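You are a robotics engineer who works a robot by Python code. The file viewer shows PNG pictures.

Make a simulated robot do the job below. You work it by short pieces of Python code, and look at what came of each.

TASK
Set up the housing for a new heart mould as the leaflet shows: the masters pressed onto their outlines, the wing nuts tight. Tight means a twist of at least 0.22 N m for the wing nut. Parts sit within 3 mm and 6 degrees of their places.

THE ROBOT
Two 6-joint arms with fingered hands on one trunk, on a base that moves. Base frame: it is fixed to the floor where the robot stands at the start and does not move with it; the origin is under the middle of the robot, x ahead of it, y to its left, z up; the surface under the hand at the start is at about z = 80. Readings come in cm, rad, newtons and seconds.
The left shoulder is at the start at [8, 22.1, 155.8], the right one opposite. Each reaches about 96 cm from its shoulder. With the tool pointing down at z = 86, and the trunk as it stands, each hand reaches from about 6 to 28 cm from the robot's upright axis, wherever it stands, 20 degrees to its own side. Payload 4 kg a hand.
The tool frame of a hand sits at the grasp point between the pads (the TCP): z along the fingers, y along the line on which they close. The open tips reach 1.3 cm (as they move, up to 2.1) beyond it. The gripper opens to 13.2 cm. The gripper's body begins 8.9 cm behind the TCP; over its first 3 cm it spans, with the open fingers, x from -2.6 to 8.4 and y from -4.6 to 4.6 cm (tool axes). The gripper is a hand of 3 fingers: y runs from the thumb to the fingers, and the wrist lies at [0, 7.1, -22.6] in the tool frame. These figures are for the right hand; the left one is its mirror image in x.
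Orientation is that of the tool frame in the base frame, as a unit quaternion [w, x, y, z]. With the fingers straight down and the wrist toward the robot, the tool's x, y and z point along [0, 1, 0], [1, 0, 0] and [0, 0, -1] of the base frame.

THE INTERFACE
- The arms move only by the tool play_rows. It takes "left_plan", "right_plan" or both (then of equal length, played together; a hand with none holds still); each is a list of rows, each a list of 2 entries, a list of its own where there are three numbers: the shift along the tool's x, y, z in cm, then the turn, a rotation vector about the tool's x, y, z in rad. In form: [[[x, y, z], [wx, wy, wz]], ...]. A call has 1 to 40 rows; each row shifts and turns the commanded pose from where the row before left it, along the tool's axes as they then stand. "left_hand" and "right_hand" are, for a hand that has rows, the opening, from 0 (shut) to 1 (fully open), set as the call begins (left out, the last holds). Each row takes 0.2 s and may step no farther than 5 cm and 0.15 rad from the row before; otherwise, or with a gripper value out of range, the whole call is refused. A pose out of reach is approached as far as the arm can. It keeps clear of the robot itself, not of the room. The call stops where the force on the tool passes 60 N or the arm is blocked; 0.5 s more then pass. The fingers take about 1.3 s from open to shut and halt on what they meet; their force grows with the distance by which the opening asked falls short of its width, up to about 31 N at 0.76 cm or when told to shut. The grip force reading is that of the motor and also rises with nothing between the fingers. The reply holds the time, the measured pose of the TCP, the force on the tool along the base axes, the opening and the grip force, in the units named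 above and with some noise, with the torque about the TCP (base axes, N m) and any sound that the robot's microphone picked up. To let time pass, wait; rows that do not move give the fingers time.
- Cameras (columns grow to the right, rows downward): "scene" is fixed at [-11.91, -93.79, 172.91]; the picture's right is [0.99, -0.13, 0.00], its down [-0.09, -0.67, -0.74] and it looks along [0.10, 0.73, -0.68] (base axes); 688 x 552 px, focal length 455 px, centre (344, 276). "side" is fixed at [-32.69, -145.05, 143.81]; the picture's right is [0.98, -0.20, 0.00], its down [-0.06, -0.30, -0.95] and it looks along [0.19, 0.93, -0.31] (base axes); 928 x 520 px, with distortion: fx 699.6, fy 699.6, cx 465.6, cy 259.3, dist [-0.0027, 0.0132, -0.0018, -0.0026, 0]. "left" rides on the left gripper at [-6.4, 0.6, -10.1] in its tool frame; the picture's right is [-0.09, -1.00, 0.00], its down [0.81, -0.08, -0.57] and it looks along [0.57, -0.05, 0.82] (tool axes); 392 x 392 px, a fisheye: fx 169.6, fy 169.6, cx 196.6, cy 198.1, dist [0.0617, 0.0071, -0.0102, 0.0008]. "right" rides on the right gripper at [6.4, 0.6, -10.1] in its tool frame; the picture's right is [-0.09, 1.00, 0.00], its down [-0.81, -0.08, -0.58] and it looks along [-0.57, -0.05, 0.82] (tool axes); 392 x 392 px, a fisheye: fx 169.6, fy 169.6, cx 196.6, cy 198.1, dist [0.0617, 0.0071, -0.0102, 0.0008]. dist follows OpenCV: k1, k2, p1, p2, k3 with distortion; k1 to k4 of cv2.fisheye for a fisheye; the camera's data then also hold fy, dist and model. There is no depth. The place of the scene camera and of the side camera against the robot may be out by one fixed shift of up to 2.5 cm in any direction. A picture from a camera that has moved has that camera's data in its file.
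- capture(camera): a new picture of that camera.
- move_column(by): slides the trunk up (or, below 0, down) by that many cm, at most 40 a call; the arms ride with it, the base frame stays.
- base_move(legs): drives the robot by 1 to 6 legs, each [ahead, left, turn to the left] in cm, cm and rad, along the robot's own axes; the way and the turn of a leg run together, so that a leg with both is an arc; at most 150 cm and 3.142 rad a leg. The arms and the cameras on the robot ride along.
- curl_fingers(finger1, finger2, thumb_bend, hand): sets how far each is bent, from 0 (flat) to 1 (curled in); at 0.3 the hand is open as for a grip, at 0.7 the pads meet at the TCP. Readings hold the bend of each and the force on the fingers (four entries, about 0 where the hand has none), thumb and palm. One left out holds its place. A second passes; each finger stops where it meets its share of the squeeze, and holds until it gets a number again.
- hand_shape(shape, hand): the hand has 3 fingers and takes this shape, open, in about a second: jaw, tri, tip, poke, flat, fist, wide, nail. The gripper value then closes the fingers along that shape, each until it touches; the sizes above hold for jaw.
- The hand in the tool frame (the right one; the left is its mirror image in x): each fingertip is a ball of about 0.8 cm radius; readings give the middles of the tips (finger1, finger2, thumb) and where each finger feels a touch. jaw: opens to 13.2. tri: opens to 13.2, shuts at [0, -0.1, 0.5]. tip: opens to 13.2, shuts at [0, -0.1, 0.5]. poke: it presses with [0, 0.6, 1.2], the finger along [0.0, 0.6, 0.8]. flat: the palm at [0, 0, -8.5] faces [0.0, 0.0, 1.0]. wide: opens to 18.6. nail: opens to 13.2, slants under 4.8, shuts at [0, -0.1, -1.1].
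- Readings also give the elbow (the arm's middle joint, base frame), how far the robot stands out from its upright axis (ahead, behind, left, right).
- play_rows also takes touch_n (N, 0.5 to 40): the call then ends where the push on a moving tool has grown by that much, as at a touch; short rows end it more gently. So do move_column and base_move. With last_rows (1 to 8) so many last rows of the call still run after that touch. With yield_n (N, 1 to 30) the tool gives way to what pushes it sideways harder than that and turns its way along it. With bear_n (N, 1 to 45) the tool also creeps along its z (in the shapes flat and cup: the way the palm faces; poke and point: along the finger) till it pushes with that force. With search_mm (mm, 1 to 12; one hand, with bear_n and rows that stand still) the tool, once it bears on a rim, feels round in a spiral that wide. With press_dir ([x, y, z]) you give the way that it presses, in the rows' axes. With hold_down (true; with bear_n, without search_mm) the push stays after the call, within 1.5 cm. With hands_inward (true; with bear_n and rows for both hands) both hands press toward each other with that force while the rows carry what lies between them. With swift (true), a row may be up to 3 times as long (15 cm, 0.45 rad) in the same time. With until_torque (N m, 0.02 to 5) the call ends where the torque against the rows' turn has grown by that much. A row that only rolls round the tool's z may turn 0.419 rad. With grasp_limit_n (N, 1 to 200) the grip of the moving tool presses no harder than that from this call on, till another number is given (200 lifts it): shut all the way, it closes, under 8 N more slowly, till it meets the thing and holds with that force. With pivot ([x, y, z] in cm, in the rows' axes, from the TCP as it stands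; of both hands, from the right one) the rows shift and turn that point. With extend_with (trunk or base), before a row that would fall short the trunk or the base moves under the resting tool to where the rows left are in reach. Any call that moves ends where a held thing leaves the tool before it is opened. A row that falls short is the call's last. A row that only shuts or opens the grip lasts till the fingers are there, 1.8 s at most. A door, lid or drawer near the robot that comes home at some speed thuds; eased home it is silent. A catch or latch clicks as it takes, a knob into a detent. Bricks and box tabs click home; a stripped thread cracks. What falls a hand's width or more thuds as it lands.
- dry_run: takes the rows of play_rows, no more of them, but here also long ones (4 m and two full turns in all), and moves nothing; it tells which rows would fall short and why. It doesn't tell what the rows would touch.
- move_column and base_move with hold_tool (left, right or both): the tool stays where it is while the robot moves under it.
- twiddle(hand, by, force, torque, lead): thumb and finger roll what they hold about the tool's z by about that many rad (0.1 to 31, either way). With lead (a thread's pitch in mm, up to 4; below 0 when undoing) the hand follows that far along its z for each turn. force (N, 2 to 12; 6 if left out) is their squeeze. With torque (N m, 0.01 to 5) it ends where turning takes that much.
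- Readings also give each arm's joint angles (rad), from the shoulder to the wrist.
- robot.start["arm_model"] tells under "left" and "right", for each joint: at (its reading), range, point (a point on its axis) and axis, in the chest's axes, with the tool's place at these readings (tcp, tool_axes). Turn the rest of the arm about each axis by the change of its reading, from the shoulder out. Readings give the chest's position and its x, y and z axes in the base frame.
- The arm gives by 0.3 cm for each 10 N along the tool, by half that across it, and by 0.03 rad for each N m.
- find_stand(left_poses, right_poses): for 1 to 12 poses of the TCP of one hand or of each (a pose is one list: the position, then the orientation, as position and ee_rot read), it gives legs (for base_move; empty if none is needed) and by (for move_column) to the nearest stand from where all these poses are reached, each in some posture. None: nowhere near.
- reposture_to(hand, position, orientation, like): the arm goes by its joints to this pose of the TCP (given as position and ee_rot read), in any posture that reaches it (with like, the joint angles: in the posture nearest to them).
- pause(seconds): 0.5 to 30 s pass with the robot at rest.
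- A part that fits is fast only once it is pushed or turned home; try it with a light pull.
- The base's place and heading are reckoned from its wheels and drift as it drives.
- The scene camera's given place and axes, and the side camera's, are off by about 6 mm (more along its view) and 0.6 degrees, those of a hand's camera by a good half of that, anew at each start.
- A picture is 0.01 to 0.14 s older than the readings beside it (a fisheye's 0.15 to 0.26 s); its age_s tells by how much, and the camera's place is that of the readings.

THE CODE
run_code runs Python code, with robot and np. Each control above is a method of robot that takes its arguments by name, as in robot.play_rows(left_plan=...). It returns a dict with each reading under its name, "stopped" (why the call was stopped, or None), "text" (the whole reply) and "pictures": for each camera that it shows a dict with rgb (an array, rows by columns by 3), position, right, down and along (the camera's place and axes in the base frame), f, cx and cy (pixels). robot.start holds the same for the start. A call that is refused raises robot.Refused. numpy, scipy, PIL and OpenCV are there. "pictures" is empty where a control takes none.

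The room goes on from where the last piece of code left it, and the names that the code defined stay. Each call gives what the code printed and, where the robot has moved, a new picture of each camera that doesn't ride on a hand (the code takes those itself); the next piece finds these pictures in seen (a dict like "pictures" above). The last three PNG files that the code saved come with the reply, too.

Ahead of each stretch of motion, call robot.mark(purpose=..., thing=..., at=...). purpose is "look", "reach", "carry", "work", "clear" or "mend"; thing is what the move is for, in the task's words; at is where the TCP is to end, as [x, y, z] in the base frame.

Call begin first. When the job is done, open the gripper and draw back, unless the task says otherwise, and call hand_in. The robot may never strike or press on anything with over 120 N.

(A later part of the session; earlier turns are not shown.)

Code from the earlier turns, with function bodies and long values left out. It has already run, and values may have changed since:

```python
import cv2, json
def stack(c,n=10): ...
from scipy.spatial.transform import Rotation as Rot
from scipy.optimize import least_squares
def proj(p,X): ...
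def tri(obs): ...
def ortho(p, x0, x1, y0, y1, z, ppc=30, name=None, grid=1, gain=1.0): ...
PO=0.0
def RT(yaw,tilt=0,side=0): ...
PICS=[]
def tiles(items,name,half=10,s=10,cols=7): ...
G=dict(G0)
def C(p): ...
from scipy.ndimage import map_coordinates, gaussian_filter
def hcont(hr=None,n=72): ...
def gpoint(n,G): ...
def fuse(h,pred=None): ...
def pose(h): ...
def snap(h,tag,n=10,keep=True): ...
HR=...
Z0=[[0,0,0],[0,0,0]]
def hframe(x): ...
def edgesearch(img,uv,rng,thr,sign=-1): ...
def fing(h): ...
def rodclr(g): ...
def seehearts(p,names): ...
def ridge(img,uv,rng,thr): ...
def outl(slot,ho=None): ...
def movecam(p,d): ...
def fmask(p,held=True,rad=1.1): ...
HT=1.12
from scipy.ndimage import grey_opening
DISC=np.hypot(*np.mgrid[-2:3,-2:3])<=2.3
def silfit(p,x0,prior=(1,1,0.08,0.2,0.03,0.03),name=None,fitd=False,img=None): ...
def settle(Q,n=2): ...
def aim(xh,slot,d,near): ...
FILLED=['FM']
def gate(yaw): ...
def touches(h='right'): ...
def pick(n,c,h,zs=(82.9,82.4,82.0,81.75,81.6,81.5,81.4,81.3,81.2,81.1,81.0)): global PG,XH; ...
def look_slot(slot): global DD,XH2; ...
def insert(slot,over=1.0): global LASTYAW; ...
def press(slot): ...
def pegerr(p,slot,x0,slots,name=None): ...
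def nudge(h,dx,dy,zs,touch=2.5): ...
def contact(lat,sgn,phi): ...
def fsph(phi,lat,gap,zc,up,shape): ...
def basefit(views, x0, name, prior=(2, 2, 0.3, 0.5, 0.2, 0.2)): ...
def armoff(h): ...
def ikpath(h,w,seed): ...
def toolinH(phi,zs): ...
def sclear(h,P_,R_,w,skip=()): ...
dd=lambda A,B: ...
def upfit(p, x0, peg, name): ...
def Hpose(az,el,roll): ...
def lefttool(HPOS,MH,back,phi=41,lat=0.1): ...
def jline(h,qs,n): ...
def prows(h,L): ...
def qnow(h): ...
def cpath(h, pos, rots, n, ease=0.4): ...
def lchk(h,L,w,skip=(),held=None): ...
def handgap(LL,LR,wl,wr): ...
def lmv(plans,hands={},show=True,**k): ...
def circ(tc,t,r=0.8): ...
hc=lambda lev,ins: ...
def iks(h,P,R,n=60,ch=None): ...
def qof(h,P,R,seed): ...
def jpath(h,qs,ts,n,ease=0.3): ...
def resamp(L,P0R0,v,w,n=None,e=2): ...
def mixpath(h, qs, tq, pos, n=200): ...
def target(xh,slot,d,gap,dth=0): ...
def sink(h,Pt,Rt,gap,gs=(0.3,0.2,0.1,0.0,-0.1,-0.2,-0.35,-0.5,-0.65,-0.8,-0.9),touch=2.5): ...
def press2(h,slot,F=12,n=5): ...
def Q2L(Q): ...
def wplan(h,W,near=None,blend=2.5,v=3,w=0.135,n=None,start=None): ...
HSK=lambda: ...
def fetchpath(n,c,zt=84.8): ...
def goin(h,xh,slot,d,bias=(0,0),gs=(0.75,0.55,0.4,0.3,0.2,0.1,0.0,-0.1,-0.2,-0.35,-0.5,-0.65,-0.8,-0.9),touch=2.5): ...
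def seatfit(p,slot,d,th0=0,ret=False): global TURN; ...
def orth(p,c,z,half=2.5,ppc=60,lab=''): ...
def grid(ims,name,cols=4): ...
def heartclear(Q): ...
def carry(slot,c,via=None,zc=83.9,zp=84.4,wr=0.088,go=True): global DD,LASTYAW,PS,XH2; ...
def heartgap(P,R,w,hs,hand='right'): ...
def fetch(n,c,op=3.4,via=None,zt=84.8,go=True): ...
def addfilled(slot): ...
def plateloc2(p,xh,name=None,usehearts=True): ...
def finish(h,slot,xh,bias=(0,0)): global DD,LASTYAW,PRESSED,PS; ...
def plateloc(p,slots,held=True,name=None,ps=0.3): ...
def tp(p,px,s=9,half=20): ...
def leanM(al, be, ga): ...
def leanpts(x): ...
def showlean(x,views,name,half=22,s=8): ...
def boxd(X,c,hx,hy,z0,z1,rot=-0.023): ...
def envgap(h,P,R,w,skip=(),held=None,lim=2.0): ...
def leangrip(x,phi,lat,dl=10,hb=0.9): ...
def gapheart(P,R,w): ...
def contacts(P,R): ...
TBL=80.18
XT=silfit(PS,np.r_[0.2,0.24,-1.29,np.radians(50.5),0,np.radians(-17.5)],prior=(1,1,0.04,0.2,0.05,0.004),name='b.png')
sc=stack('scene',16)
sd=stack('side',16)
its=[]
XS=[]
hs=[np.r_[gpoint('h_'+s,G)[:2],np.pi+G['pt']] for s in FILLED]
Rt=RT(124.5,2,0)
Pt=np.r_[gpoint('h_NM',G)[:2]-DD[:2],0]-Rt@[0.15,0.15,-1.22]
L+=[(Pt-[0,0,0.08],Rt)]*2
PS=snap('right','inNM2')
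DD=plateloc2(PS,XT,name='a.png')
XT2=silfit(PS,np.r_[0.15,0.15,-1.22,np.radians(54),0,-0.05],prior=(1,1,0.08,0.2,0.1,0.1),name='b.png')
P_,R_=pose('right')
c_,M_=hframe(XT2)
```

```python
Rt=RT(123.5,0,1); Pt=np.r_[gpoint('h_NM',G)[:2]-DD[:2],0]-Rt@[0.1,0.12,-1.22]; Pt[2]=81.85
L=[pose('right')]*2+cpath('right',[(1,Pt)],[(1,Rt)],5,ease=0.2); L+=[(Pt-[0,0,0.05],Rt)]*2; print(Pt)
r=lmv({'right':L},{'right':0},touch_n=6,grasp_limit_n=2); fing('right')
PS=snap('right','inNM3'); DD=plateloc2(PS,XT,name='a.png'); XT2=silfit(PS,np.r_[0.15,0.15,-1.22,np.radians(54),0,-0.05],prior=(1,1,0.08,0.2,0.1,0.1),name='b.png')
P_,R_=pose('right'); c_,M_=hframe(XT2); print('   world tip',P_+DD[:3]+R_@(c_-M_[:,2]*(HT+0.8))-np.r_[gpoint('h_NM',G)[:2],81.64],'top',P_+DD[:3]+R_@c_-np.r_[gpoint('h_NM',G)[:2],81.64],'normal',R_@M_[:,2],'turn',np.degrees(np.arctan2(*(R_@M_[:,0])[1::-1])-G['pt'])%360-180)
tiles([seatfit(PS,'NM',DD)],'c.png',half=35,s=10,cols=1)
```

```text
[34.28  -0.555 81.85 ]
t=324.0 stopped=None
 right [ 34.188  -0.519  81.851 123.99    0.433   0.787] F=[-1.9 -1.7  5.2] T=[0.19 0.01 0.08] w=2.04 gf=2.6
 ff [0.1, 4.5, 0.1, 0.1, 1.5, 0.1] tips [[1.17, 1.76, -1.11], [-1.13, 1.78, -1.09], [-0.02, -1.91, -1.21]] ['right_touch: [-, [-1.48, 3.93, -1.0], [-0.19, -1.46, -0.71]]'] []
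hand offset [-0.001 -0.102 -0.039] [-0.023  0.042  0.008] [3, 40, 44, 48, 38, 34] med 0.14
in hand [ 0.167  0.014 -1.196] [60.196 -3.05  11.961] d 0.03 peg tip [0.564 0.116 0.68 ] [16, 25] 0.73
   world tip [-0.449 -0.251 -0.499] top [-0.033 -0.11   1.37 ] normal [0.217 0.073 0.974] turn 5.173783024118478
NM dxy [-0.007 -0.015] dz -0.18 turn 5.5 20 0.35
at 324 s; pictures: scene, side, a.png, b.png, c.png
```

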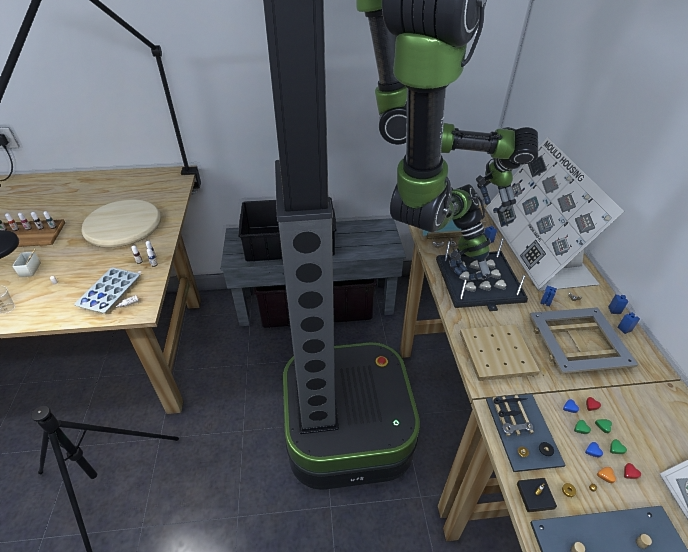

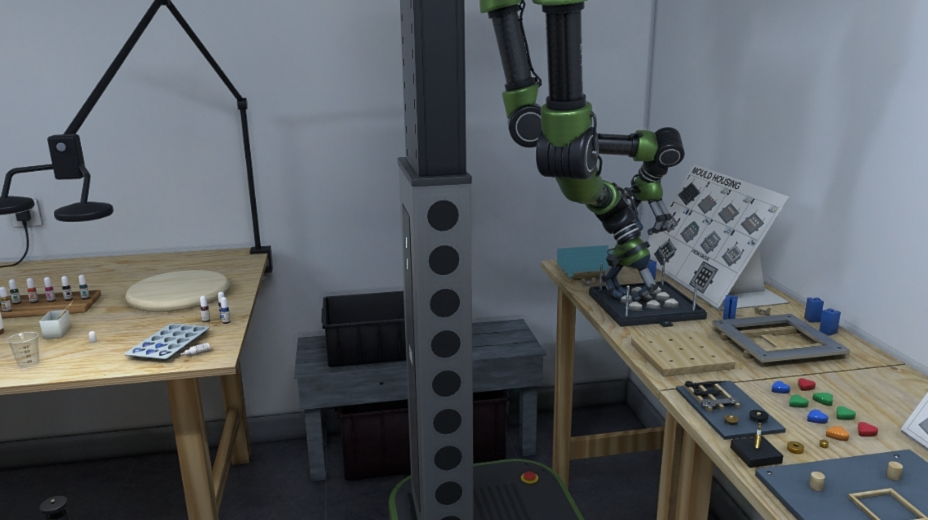

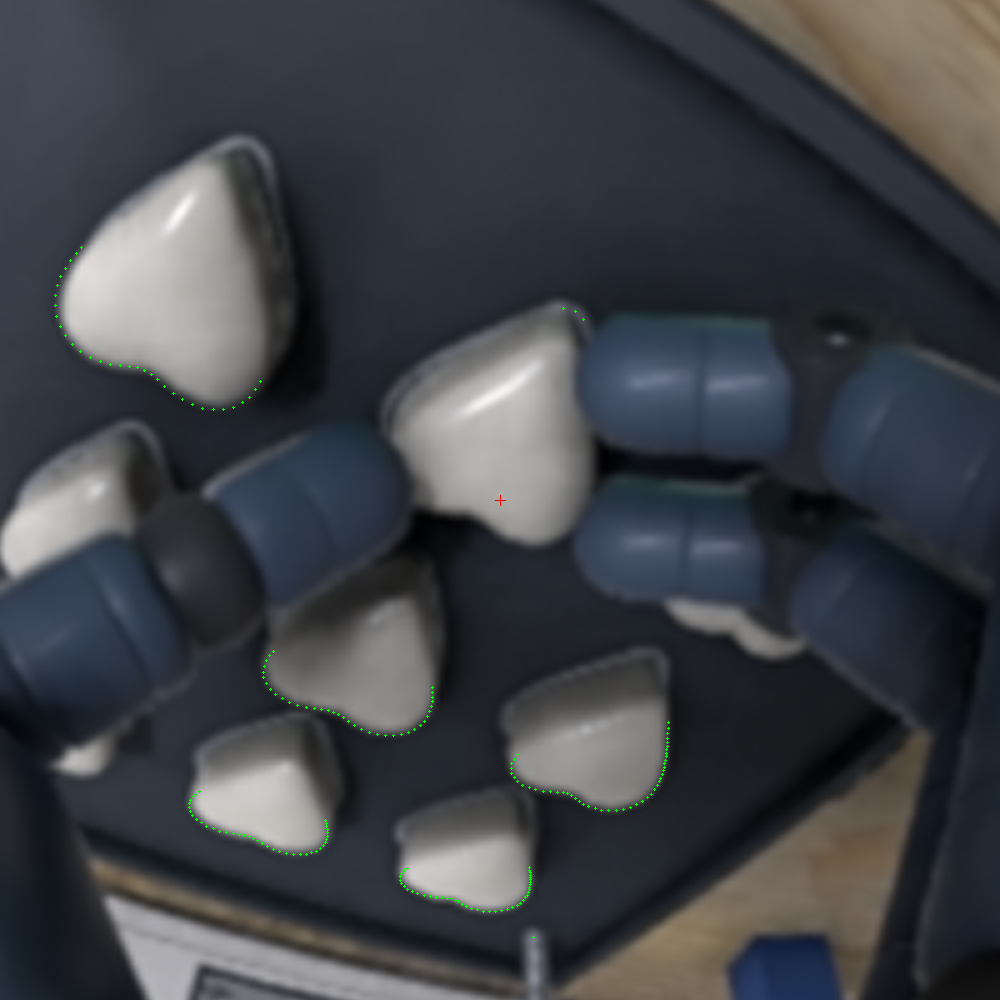

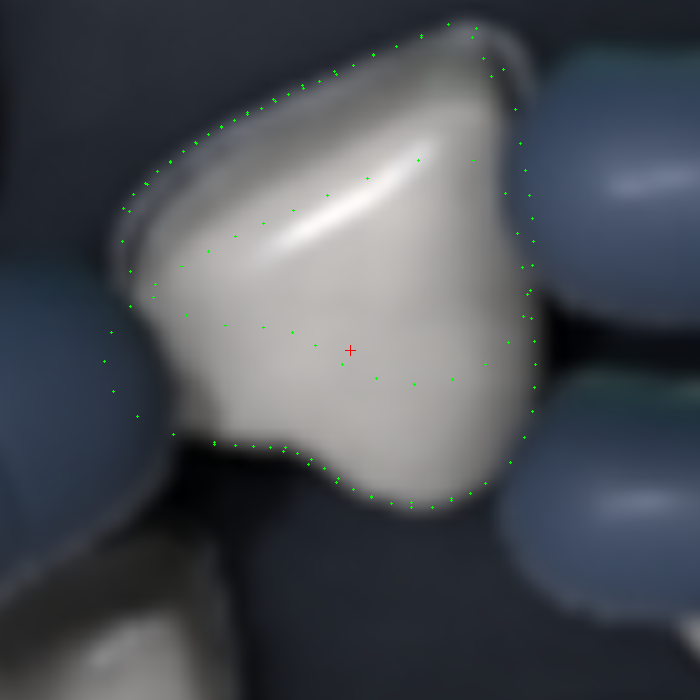

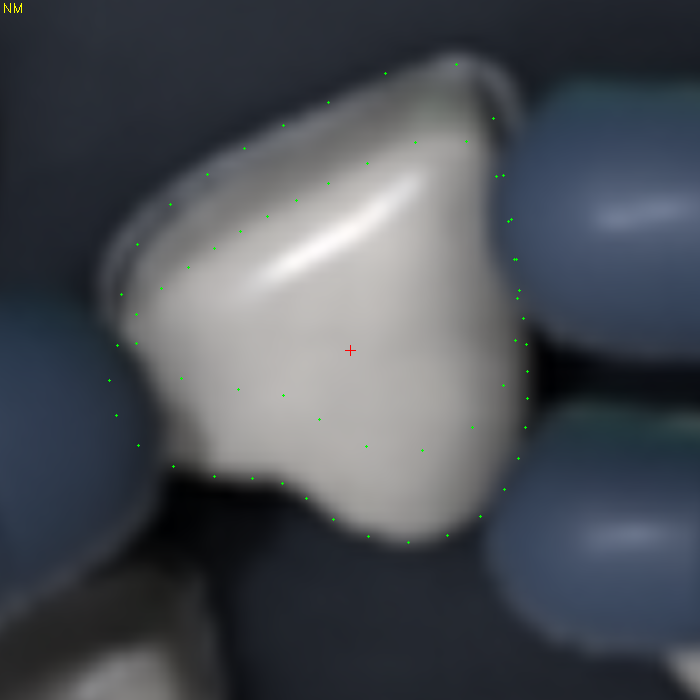

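```python
r=lmv({'right':[[[0,0,-0.15],[0,0,0]],[[0,0,-0.12],[0,0,0.01]],Z0,Z0,Z0]},{'right':0},grasp_limit_n=2.5); fuse('right'); fing('right')
PS=snap('right','inNM4'); DD=plateloc2(PS,XT); tiles([seatfit(PS,'NM',DD),seatfit(PS,'NR',DD)],'c.png',half=35,s=10,cols=2)
ortho(movecam(PS,DD),31,38,-8,6,81.65,ppc=80,name='a.png');
```

```text
t=325.2 stopped=None
 right [ 34.255  -0.545  82.081 123.148   0.448   0.815] F=[ 0.5 -1.   0. ] T=[-0.01  0.01 -0.04] w=1.86 gf=2.5
 ff [0.2, 0.3, 0.0, 0.0, 0.7, 0.0] tips [[1.24, 1.69, -1.06], [-1.09, 1.57, -1.11], [-0.03, -1.92, -1.16]] ['right_touch: [-, [-0.71, 1.09, -0.39], [-0.06, -1.18, -0.67]]'] []
hand offset [-0.014  0.017 -0.057] [-0.011  0.044  0.02 ] [18, 40, 43, 47, 38, 34] med 0.14
NM dxy [-0.009 -0.001] dz -0.07 turn 6.1 18 0.19
NR dxy [ 0.002 -0.035] dz -0.11 turn 6.0 40 0.61
at 325 s; pictures: scene, side, c.png, a.png
```

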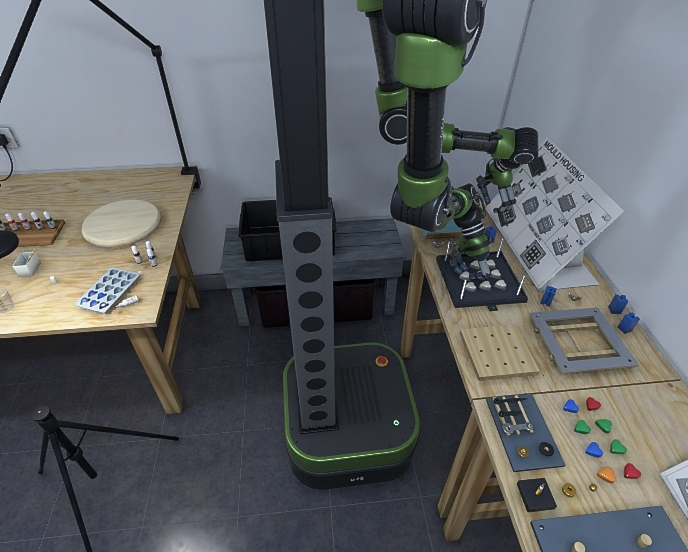

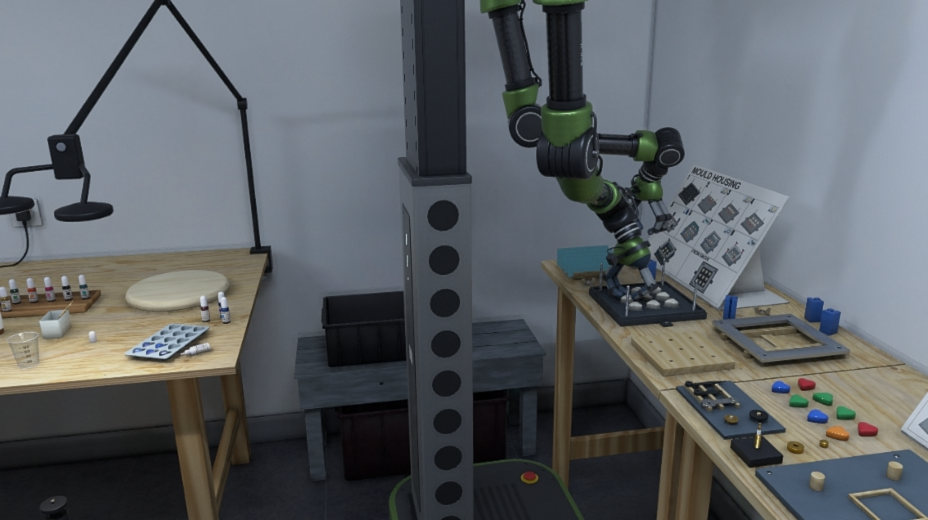

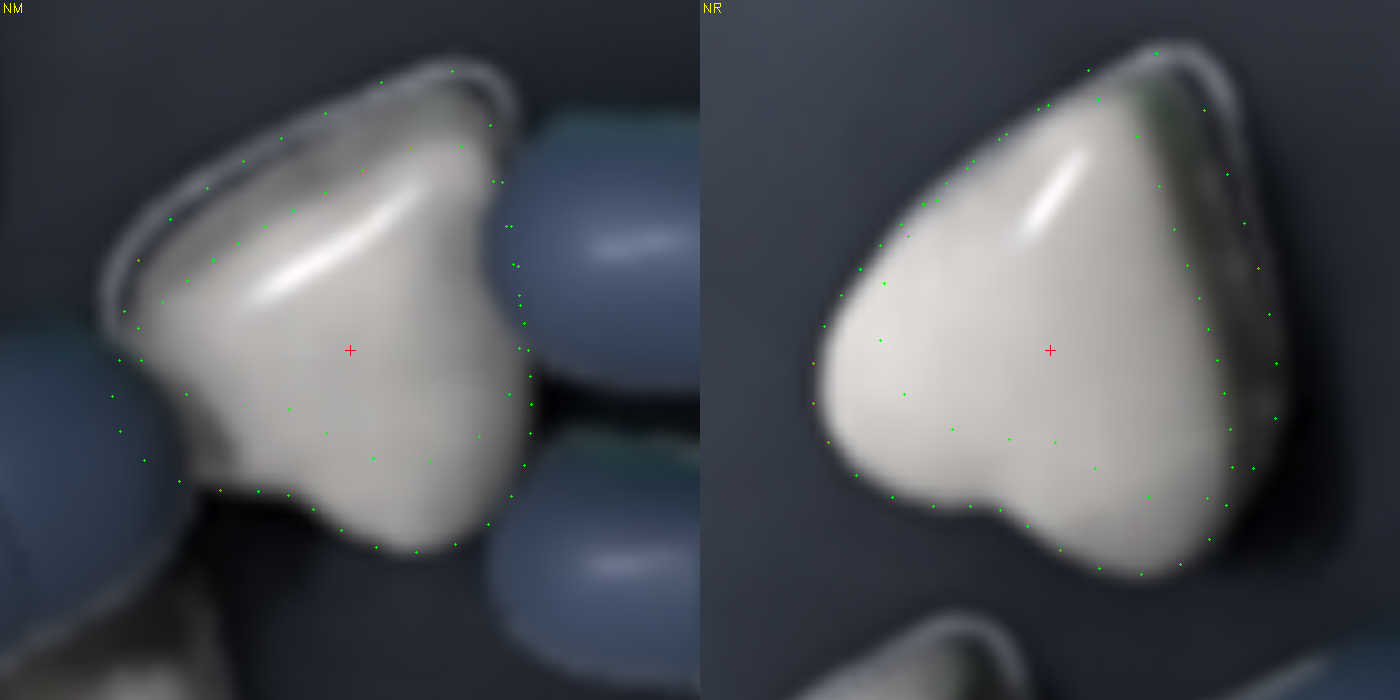

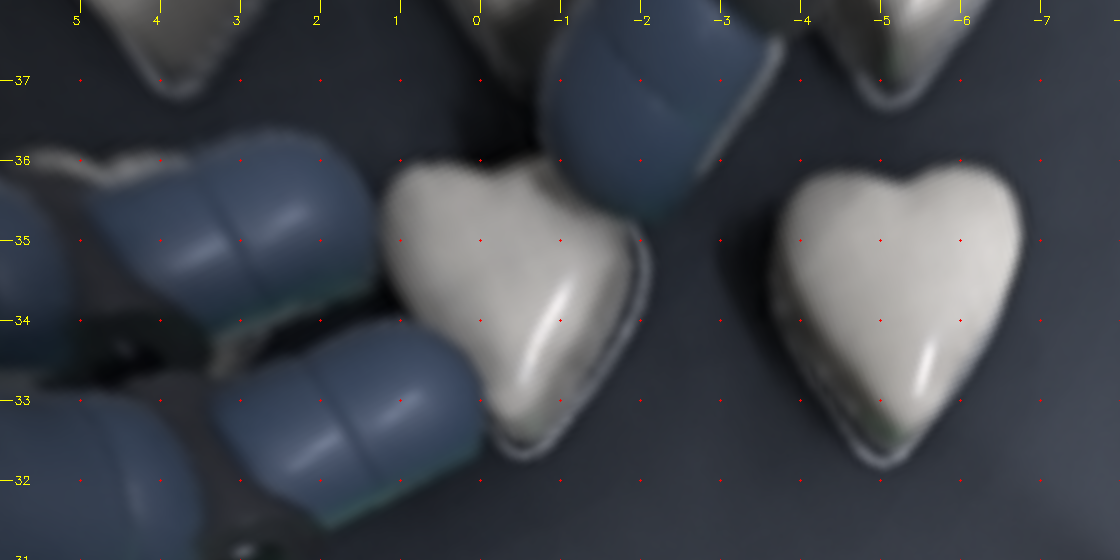

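```python
r=lmv({'right':[Z0,Z0,[[0,0,0],[0,0,0.04]],[[0,0,0],[0,0,0.045]],Z0,Z0]},{'right':0},grasp_limit_n=3.5,pivot=[0.15,0.1,0]); fuse('right'); fing('right')
PS=snap('right','inNM5'); DD=plateloc2(PS,XT); tiles([seatfit(PS,'NM',DD),seatfit(PS,'NR',DD)],'c.png',half=35,s=10,cols=2)
ortho(movecam(PS,DD),31,38,-8,6,81.65,ppc=110,name='a.png');
```

```text
t=326.5 stopped=None
 right [ 34.264  -0.542  82.111 118.184   0.367   0.889] F=[ 0.3 -0.6  0. ] T=[0.01 0.01 0.  ] w=1.79 gf=3.9
 ff [0.4, 1.6, 0.1, 0.0, 1.4, 0.0] tips [[1.24, 1.69, -1.06], [-1.09, 1.57, -1.11], [-0.06, -1.66, -1.26]] ['right_touch: [[0.7, 1.16, -0.36], [-0.73, 1.1, -0.35], [-0.04, -1.19, -0.7]]'] []
hand offset [ 0.038 -0.044 -0.124] [-0.019  0.058  0.687] [4, 40, 44, 45, 37, 34] med 0.14
NM dxy [ 0.003 -0.02 ] dz -0.07 turn 0.7 15 0.18
NR dxy [ 0.003 -0.02 ] dz -0.1 turn 5.3 41 0.51
at 327 s; pictures: scene, side, c.png, a.png
```

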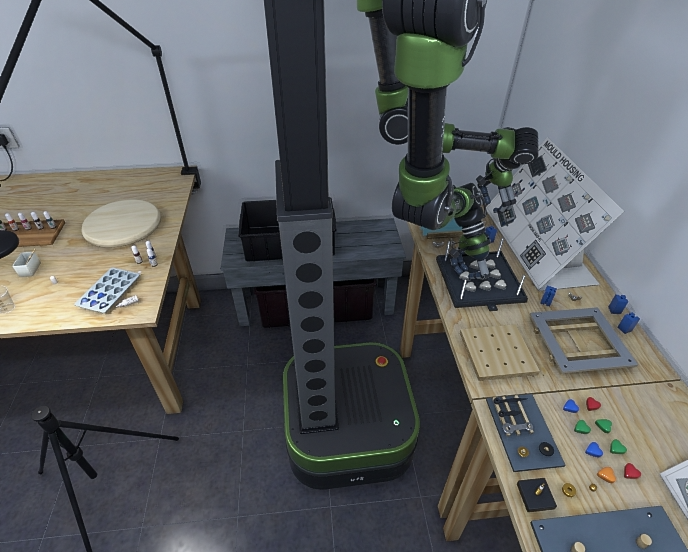

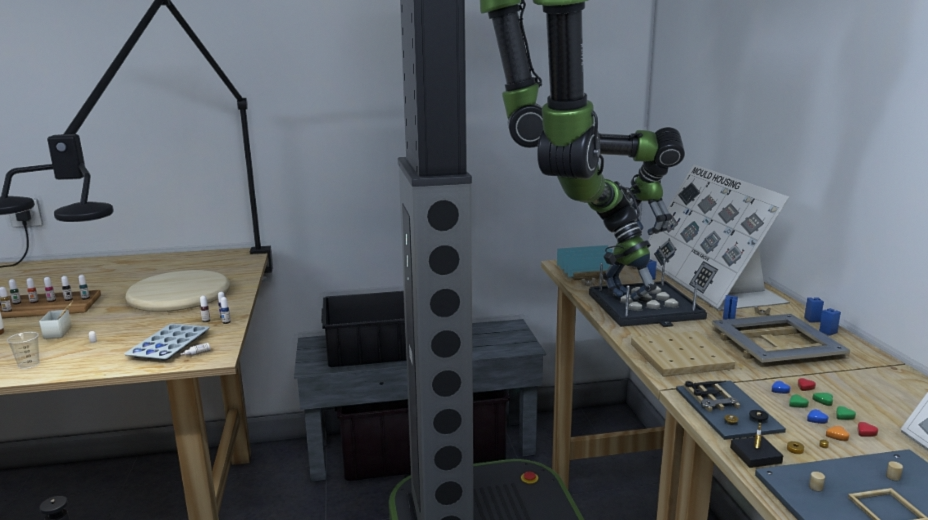

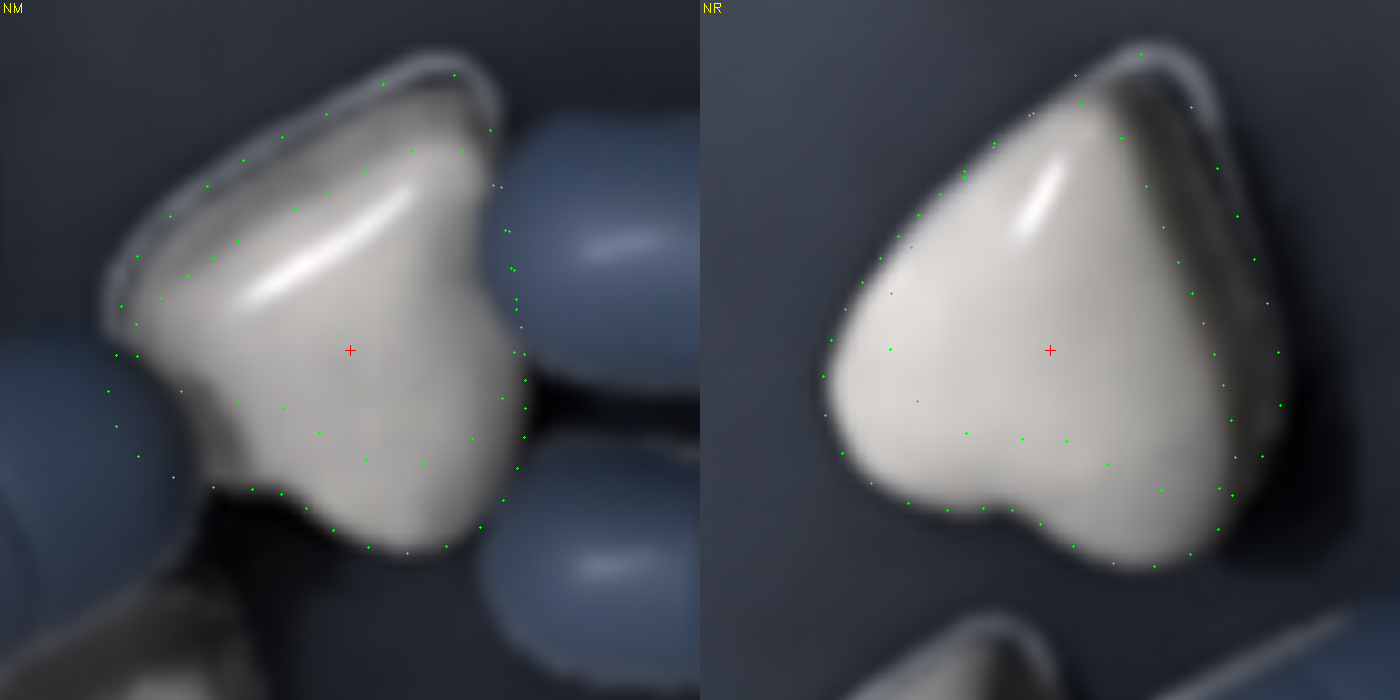

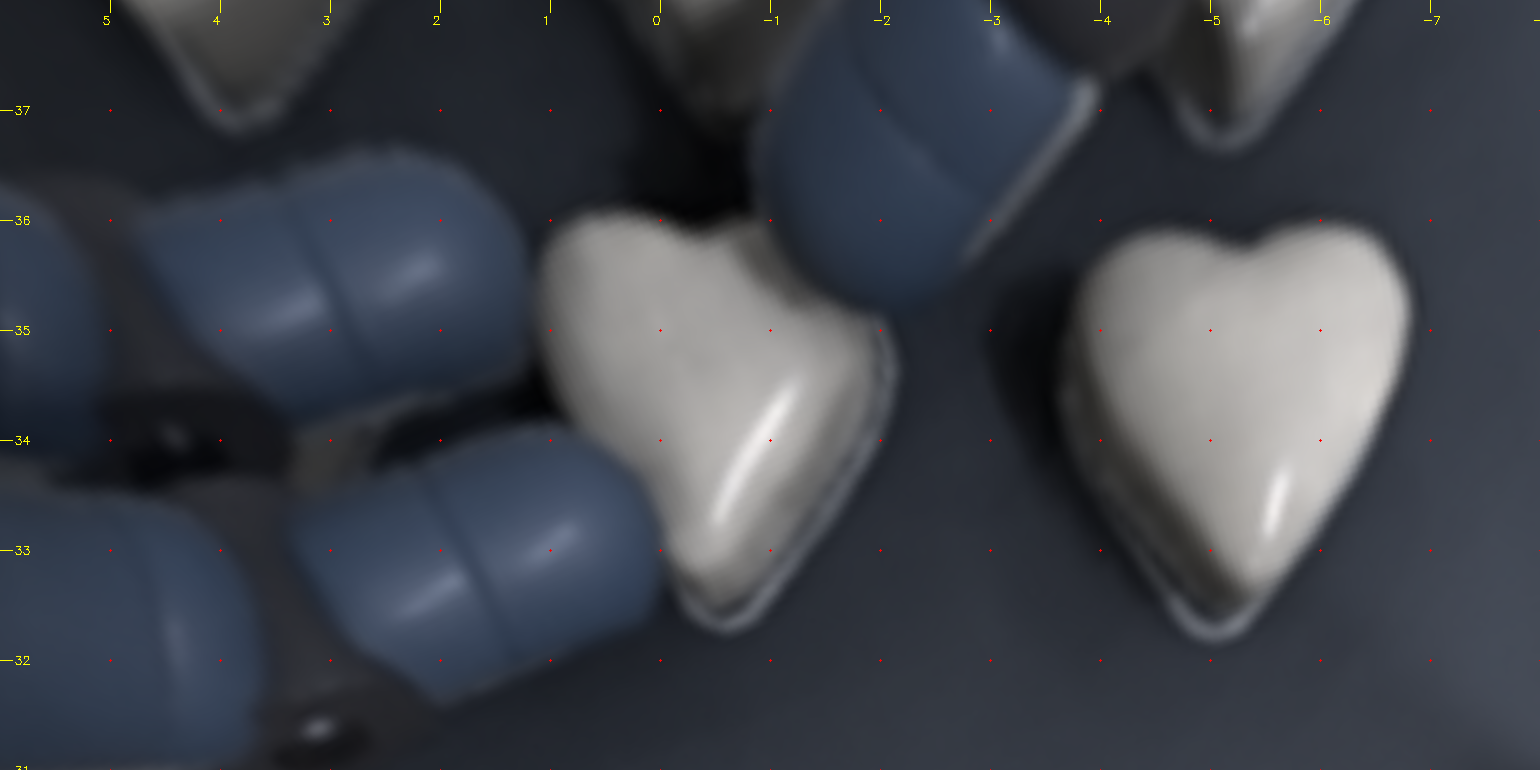

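```python
robot.mark(purpose='work',thing='heart master',at=(pose('right')[0]-[0,0,0.2]).tolist())
r=lmv({'right':[Z0]*5},{'right':0},grasp_limit_n=7,bear_n=10); fing('right')
if 'snap' in r['text']: addfilled('NM')
PS=snap('right','inNM6'); DD=plateloc2(PS,XT); tiles([seatfit(PS,'NM',DD),seatfit(PS,'NR',DD)],'c.png',half=35,s=10,cols=2); print(FILLED)
```

```text
t=327.7 stopped=None
 right [ 34.271  -0.516  82.06  118.44    0.832   0.674] F=[-2.2 -1.7 11. ] T=[0.26 0.   0.08] w=1.85 gf=7.1
 ff [2.7, 10.2, 0.0, 0.0, 6.7, 0.0] tips [[1.17, 1.56, -1.16], [-1.09, 1.57, -1.11], [-0.06, -1.66, -1.26]] ['right_touch: [[0.73, 1.12, -0.45], [-1.47, 3.78, -0.92], [-0.13, -1.31, -0.54]]'] ['heard: snap']
hand offset [-0.039 -0.036 -0.122] [-0.018  0.044  0.043] [41, 43, 45, 37, 35] med 0.15
NM dxy [ 0.005 -0.035] dz -0.13 turn 0.3 14 0.23
NR dxy [-0.047 -0.005] dz -0.05 turn 5.9 41 0.53
['FM', 'FR', 'FL', 'ML', 'MM', 'MR', 'NR', 'NL', 'NM']
at 328 s; pictures: scene, side, c.png
```

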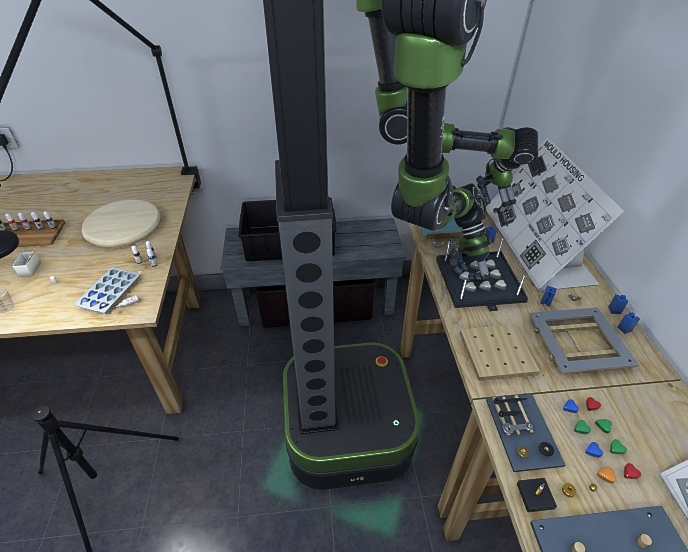

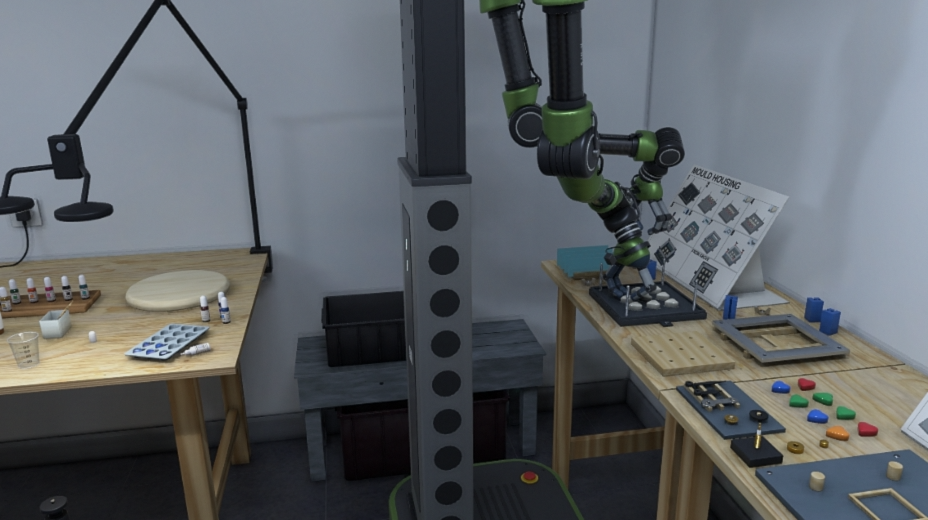

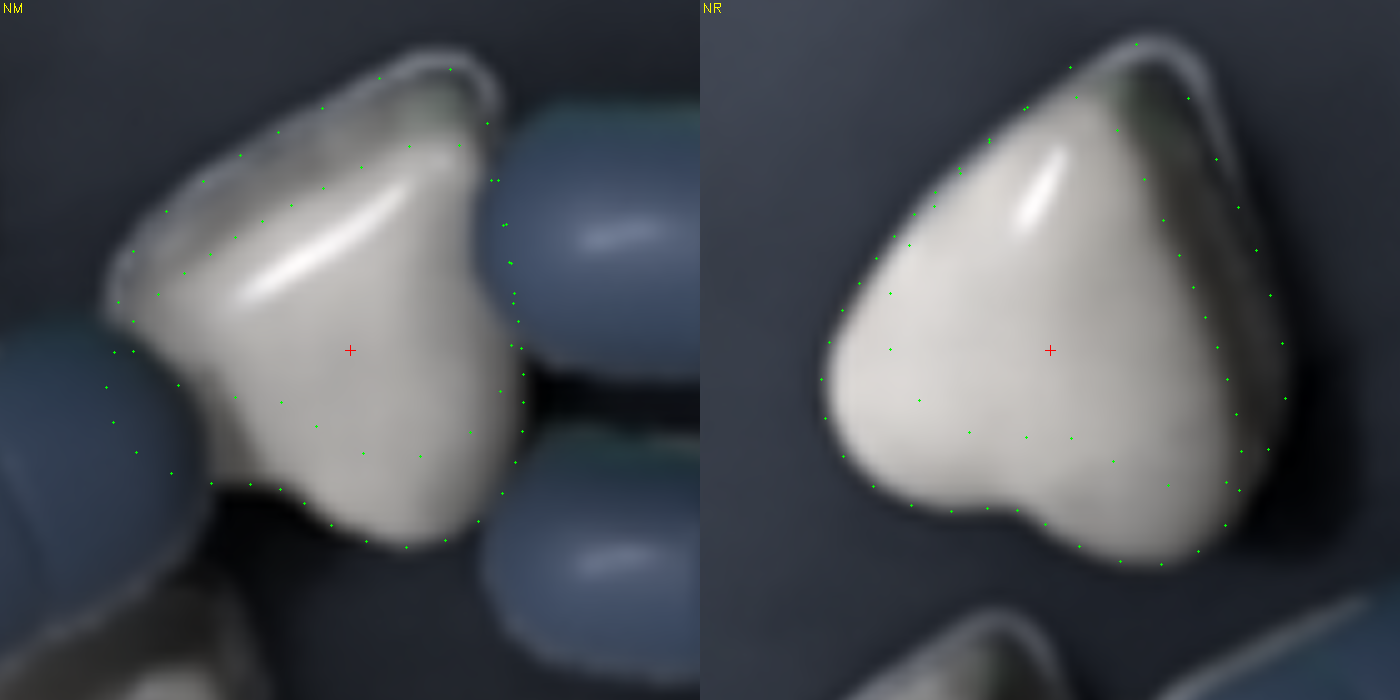

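```python
def turnfit(p,slot,d):
    q=movecam(p,d); a=np.asarray(p['rgb']); img=grey_opening(np.maximum(a[...,0],a[...,1]),footprint=DISC)
    g=gpoint('h_'+slot,G); u=proj(q,np.r_[g[:2],82.8]).round().astype(int)
    if not(25<u[0]<367 and 25<u[1]<300) or np.hypot(*(u-[196,198]))>160: return None
    m=fmask(p,False,1.05)
    if not m(u): return None
    img=np.minimum(img,np.percentile(img[u[1]-3:u[1]+3,u[0]-3:u[0]+3],40)*0.75); x=np.zeros(5)
    def L(x,lev):
        th=np.pi+G['pt']+x[3]; c_,s_=np.cos(th),np.sin(th); return np.c_[hcont(HR+x[4])@np.array([[c_,s_],[-s_,c_]])+g[:2]+x[:2],np.full(72,81.65+HT-0.03+x[2]+lev)]
    ins=lambda poly,e:cv2.pointPolygonTest(poly.astype(np.float32),(float(e[0]),float(e[1])),True)
    O=proj(q,outl(slot))
    for it in range(3):
        A=proj(q,L(x,0)); E=[e for e in edgesearch(img,A,3 if it<1 else 2,6) if m(e[1]) and ins(O,A[e[0]])<-2.5]
        if len(E)<22: return None
        def res(y):
            U=proj(q,L(y,0)); return np.r_[y/[0.06,0.06,0.1,0.3,0.06],[(U[i]-e)@n/0.3 for i,e,n in E]]
        s=least_squares(res,x,loss='soft_l1'); x=s.x
    cov=np.linalg.inv(s.jac.T@s.jac)
    return round(float(np.degrees(x[3])),1),round(float(np.degrees(np.sqrt(cov[3,3]))),1),len(E),round(float(np.sqrt(np.mean(s.fun[5:]**2))),1)
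import io,contextlib
for i,p in enumerate(PICS):
    if i>=17 and p['hand'] and (p['tag'].startswith('slot') or p['tag'] in('overD','inNL','inNM6','inNM4')):
        F0=list(FILLED); done={'overD':4,'slotMM':4,'slotMR':5,'slotNR':6,'slotNL':7,'inNL':7,'slotNM':8,'inNM4':8,'inNM6':9}[p['tag']]; FILLED[:]=F0[:done]
        with contextlib.redirect_stdout(io.StringIO()): d=plateloc2(p,None)
        print(i,p['tag'],{s:t for s in FILLED for t in[turnfit(p,s,d)] if t}); FILLED[:]=F0
```

```text
17 overD {'FL': (0.0, 1.2, 29, 0.2)}
18 slotMM {'FM': (0.5, 0.6, 31, 0.3), 'FL': (1.6, 0.6, 36, 0.4)}
19 slotMR {'FM': (1.3, 0.6, 33, 0.3), 'FR': (1.4, 0.5, 33, 0.3), 'ML': (4.5, 1.6, 31, 2.0)}
20 slotNR {'FM': (-3.0, 1.6, 40, 1.0), 'FR': (-1.0, 1.6, 35, 1.2), 'FL': (-2.0, 1.1, 49, 1.0), 'ML': (2.2, 0.9, 50, 1.0), 'MM': (-1.3, 1.1, 41, 0.8), 'MR': (-0.5, 1.1, 27, 0.4)}
23 slotNL {'FL': (0.9, 0.6, 34, 0.4), 'ML': (0.8, 0.7, 29, 0.3), 'NR': (3.4, 0.6, 31, 0.4)}
24 inNL {'ML': (2.0, 0.4, 33, 0.4), 'MM': (-0.6, 0.4, 27, 0.3)}
30 slotNM {'FM': (0.0, 1.5, 30, 0.9), 'FL': (-2.8, 1.5, 39, 1.1), 'ML': (1.2, 1.0, 40, 0.7), 'MR': (-0.5, 1.1, 23, 0.6), 'NR': (4.0, 0.6, 26, 0.4)}
34 inNM4 {'FM': (-0.4, 1.8, 38, 1.3), 'FL': (-4.2, 1.5, 42, 1.4), 'ML': (0.3, 1.0, 41, 1.0), 'MM': (-1.2, 1.1, 34, 0.9), 'NR': (4.7, 0.6, 29, 0.5)}
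36 inNM6 {'FM': (-0.7, 1.6, 37, 1.5), 'FL': (-5.2, 1.7, 41, 1.5), 'ML': (-1.2, 1.0, 42, 0.8), 'MM': (-0.7, 1.1, 35, 1.0), 'NR': (4.1, 0.6, 30, 0.4)}
at 328 s; pictures: none, as the robot has not moved
```

```python
def loc(p,done):
    F0=list(FILLED); FILLED[:]=F0[:done]
    try: d=plateloc2(p,None)
    finally: FILLED[:]=F0
    return movecam(p,d)
q20,q21,q22=loc(PICS[20],6),loc(PICS[21],6),loc(PICS[22],7); print(PO,G)
obs=[(q20,np.array([173.4,134.0])),(q22,np.array([199.5,205.9]))]
tiles([(PICS[20],obs[0][1],''),(PICS[22],obs[1][1],''),(PICS[21],proj(q21,tri(obs)[0]),'')],'a.png',half=28,s=9,cols=3); X,e=tri(obs); print(X,e,gpoint('rodNRt',G))
for q,_ in obs: print(q['position'],np.linalg.norm(q['position']-X))
```

```text
hand offset [ 0.026 -0.063 -0.102] [-0.017  0.028  0.014] [1, 32, 43, 40, 50, 51, 49, 29] med 0.1
hand offset [ 0.055 -0.052 -0.107] [-0.017  0.539 -0.011] [9, 7, 48, 43, 51, 49, 50, 40] med 0.13
hand offset [-0.05  -0.021 -0.09 ] [-0.01   0.516  0.002] [9, 12, 47, 43, 51, 53, 50, 41, 5] med 0.14
0.0 {'px': np.float64(38.60057775994077), 'py': np.float64(-0.6955489543526306), 'pz': np.float64(81.65808885631093), 'pt': np.float64(-0.0233557325560991), 'pitx': np.float64(4.50023921288543), 'pity': np.float64(4.499728115053233), 'ox': np.float64(-0.008815887841170083), 'a': np.float64(8.19839501021906), 'rz': np.float64(88.68003991250335), 'fx': np.float64(55.99865007536918), 'fy': np.float64(-26.708236678928003), 'fz': np.float64(82.24855903680823), 'ft': np.float64(-0.02267853363980094), 'postz': np.float64(85.1536637680224), 'tx': np.float64(33.758566845785104), 'ty': np.float64(-27.289457016707427), 'tz': np.float64(82.12960203220645), 'tt': np.float64(-0.013455347053351769), 'tp': np.float64(4.513726813169042)}
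[30.211 -8.709 88.998] [[-1.4, 0.6], [2.6, -1.2]] [30.213 -8.7   88.68 ]
[29.066 -8.799 92.959] 4.123560962882895
[29.132 -9.729 90.614] 2.1936281896065926
at 328 s; pictures: a.png
```

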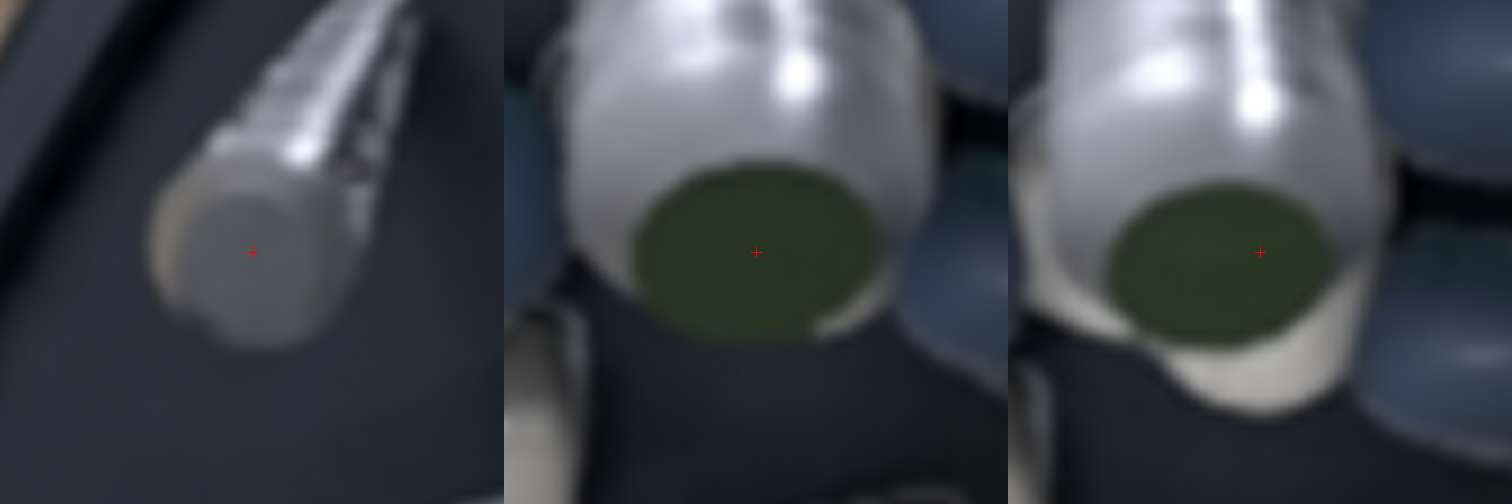

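```python
STUDZ=88.92
def cedge(rgb,uv,nr,rng,thr=3.0,pol=None):
    # strongest colour edge along each normal, weighted toward the guess
    s=np.linspace(-rng-0.5,rng+0.5,int(8*(2*rng+1))+1); U=uv[:,None]+s[None,:,None]*nr[:,None]
    I=np.stack([map_coordinates(rgb[...,k],[U[...,1],U[...,0]],order=3,mode='nearest',prefilter=False) for k in range(3)],-1)
    g=np.gradient(I,s,axis=1); g=np.linalg.norm(g,axis=2) if pol is None else g@pol
    out=np.full(len(uv),np.nan); w=np.zeros(len(uv))
    for i in range(len(uv)):
        pk=[k for k in range(1,len(s)-1) if g[i,k]>=g[i,k-1] and g[i,k]>g[i,k+1] and g[i,k]>thr]
        if not pk: continue
        k=max(pk,key=lambda k:g[i,k]*np.exp(-0.5*(s[k]/rng)**2)); f=k+0.5*(g[i,k-1]-g[i,k+1])/(g[i,k-1]-2*g[i,k]+g[i,k+1]); out[i]=np.interp(f,np.arange(len(s)),s); w[i]=g[i,k]
    return out,w
from scipy.ndimage import spline_filter
def coef(p):
    if '_co' not in p: p['_co']=np.stack([spline_filter(np.asarray(p['rgb'],float)[...,k],3) for k in range(3)],-1)
    return p['_co']
def track(views,model,x0,prior,rngs=(4,2.5,1.5),thr=3.0,name=None,half=30,s=8,sig=0.4,verbose=True):
    # views: [(p,cam,mask)], model(x,cam)->(points,tangents); the number of points may depend on cam and x0 only
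    x=np.array(x0,float); x0=x.copy()
    for rg in rngs:
        E=[]
        for p,q,m in views:
            X,T=model(x,q,x0); uv=proj(q,X); t=proj(q,X+0.02*T)-uv; t/=np.linalg.norm(t,axis=1,keepdims=True)+1e-9; nr=np.c_[t[:,1],-t[:,0]]
            o,w=cedge(coef(p),uv,nr,rg,thr); k=np.array([np.isfinite(o[i]) and (m is None or m(uv[i])) for i in range(len(uv))]); E.append((k,(uv+nr*np.nan_to_num(o)[:,None])[k],nr[k]))
        def res(y): return np.concatenate([(y-x0)/prior]+[((proj(q,model(y,q,x0)[0])[k]-e)*n).sum(1)/sig for (p,q,m),(k,e,n) in zip(views,E)])
        sol=least_squares(res,x,loss='cauchy',f_scale=1.0); x=sol.x
    r_=sol.fun[len(x):]*sig
    if verbose: print('fit',x,'n',[int(e[0].sum()) for e in E],'med px',np.median(np.abs(r_)).round(2),'in',(np.abs(r_)<0.7).mean().round(2))
    if name: tiles([(p,proj(q,model(x,q,x0)[0]).mean(0),'',proj(q,model(x,q,x0)[0])[k]) for (p,q,m),(k,e,n) in zip(views,E)],name,half=half,s=s,cols=min(3,len(views)))
    return x
PH=5.0
def postedges(c,M,a,cam,c0,M0,slot=0.25,hole=0.34,sides=True,hgt=None):
    # c: middle of the top, M: axes (x = first slot, y = second slot, z up)
    hgt=PH if hgt is None else hgt; v=M0.T@(cam-c0); X=[];T=[]; ts=np.array([-0.95,-0.8,-0.65,-0.5,0.5,0.65,0.8,0.95]); ta=np.linspace(-0.95,0.95,11)
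    for k in range(4):
        n=np.array([np.cos(k*np.pi/2),np.sin(k*np.pi/2),0]); t=np.array([-n[1],n[0],0]); vis=v@n-1.25
        for u in (ts if k<2 else ta):
            if vis<0 or vis>2.0: X.append(n*a+t*u); T.append(t)
            if sides and vis>2.0: X.append(n*a+t*u-[0,0,hgt]); T.append(t)
        vn=v@t-1.25
        if sides and ((vis>2.0 and vn<0) or (vn>2.0 and vis<0)):
            for z in np.linspace(0.5,4.6,10): X.append(n*a+t*a-[0,0,z]); T.append([0,0,1.])
    for b in np.linspace(0,2*np.pi,12,endpoint=False): X.append([hole*np.cos(b),hole*np.sin(b),0]); T.append([-np.sin(b),np.cos(b),0])
    return np.array(X)@M.T+c,np.array(T)@M.T
Rz=lambda d:Rot.from_rotvec([0,0,np.radians(d)]).as_matrix()
def postw(x,q,x0): return postedges(np.r_[x[:3]],Rz(x[3]),x[4],q['position'],x0[:3],Rz(x0[3]),hole=x[5],hgt=x[2]-TBL)
pL3=snap('left','overD',keep=False)
xD=track([(p,C(p),None) for p in(pL3,PICS[2],PICS[7])],postw,[47.85,17.04,85.15,21,1.25,0.34],[0.5,0.5,0.3,10,0.1,0.1],name='a.png',half=28,s=9)
pF0=[p for p in PICS if p['tag']=='fallen1'][0]
xA=track([(p,C(p),None) for p in(PICS[1],pF0)],postw,[54.17,-11.88,85.15,-125,1.25,0.34],[0.5,0.5,0.3,10,0.1,0.1],name='b.png',half=38,s=8)
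```

```text
fit [47.944 16.986 84.952 19.151  1.275  0.256] n [63, 87, 86] med px 0.18 in 0.87
fit [  54.167  -11.827   85.032 -125.705    1.283    0.316] n [78, 78] med px 0.12 in 0.98
at 328 s; pictures: a.png, b.png
```

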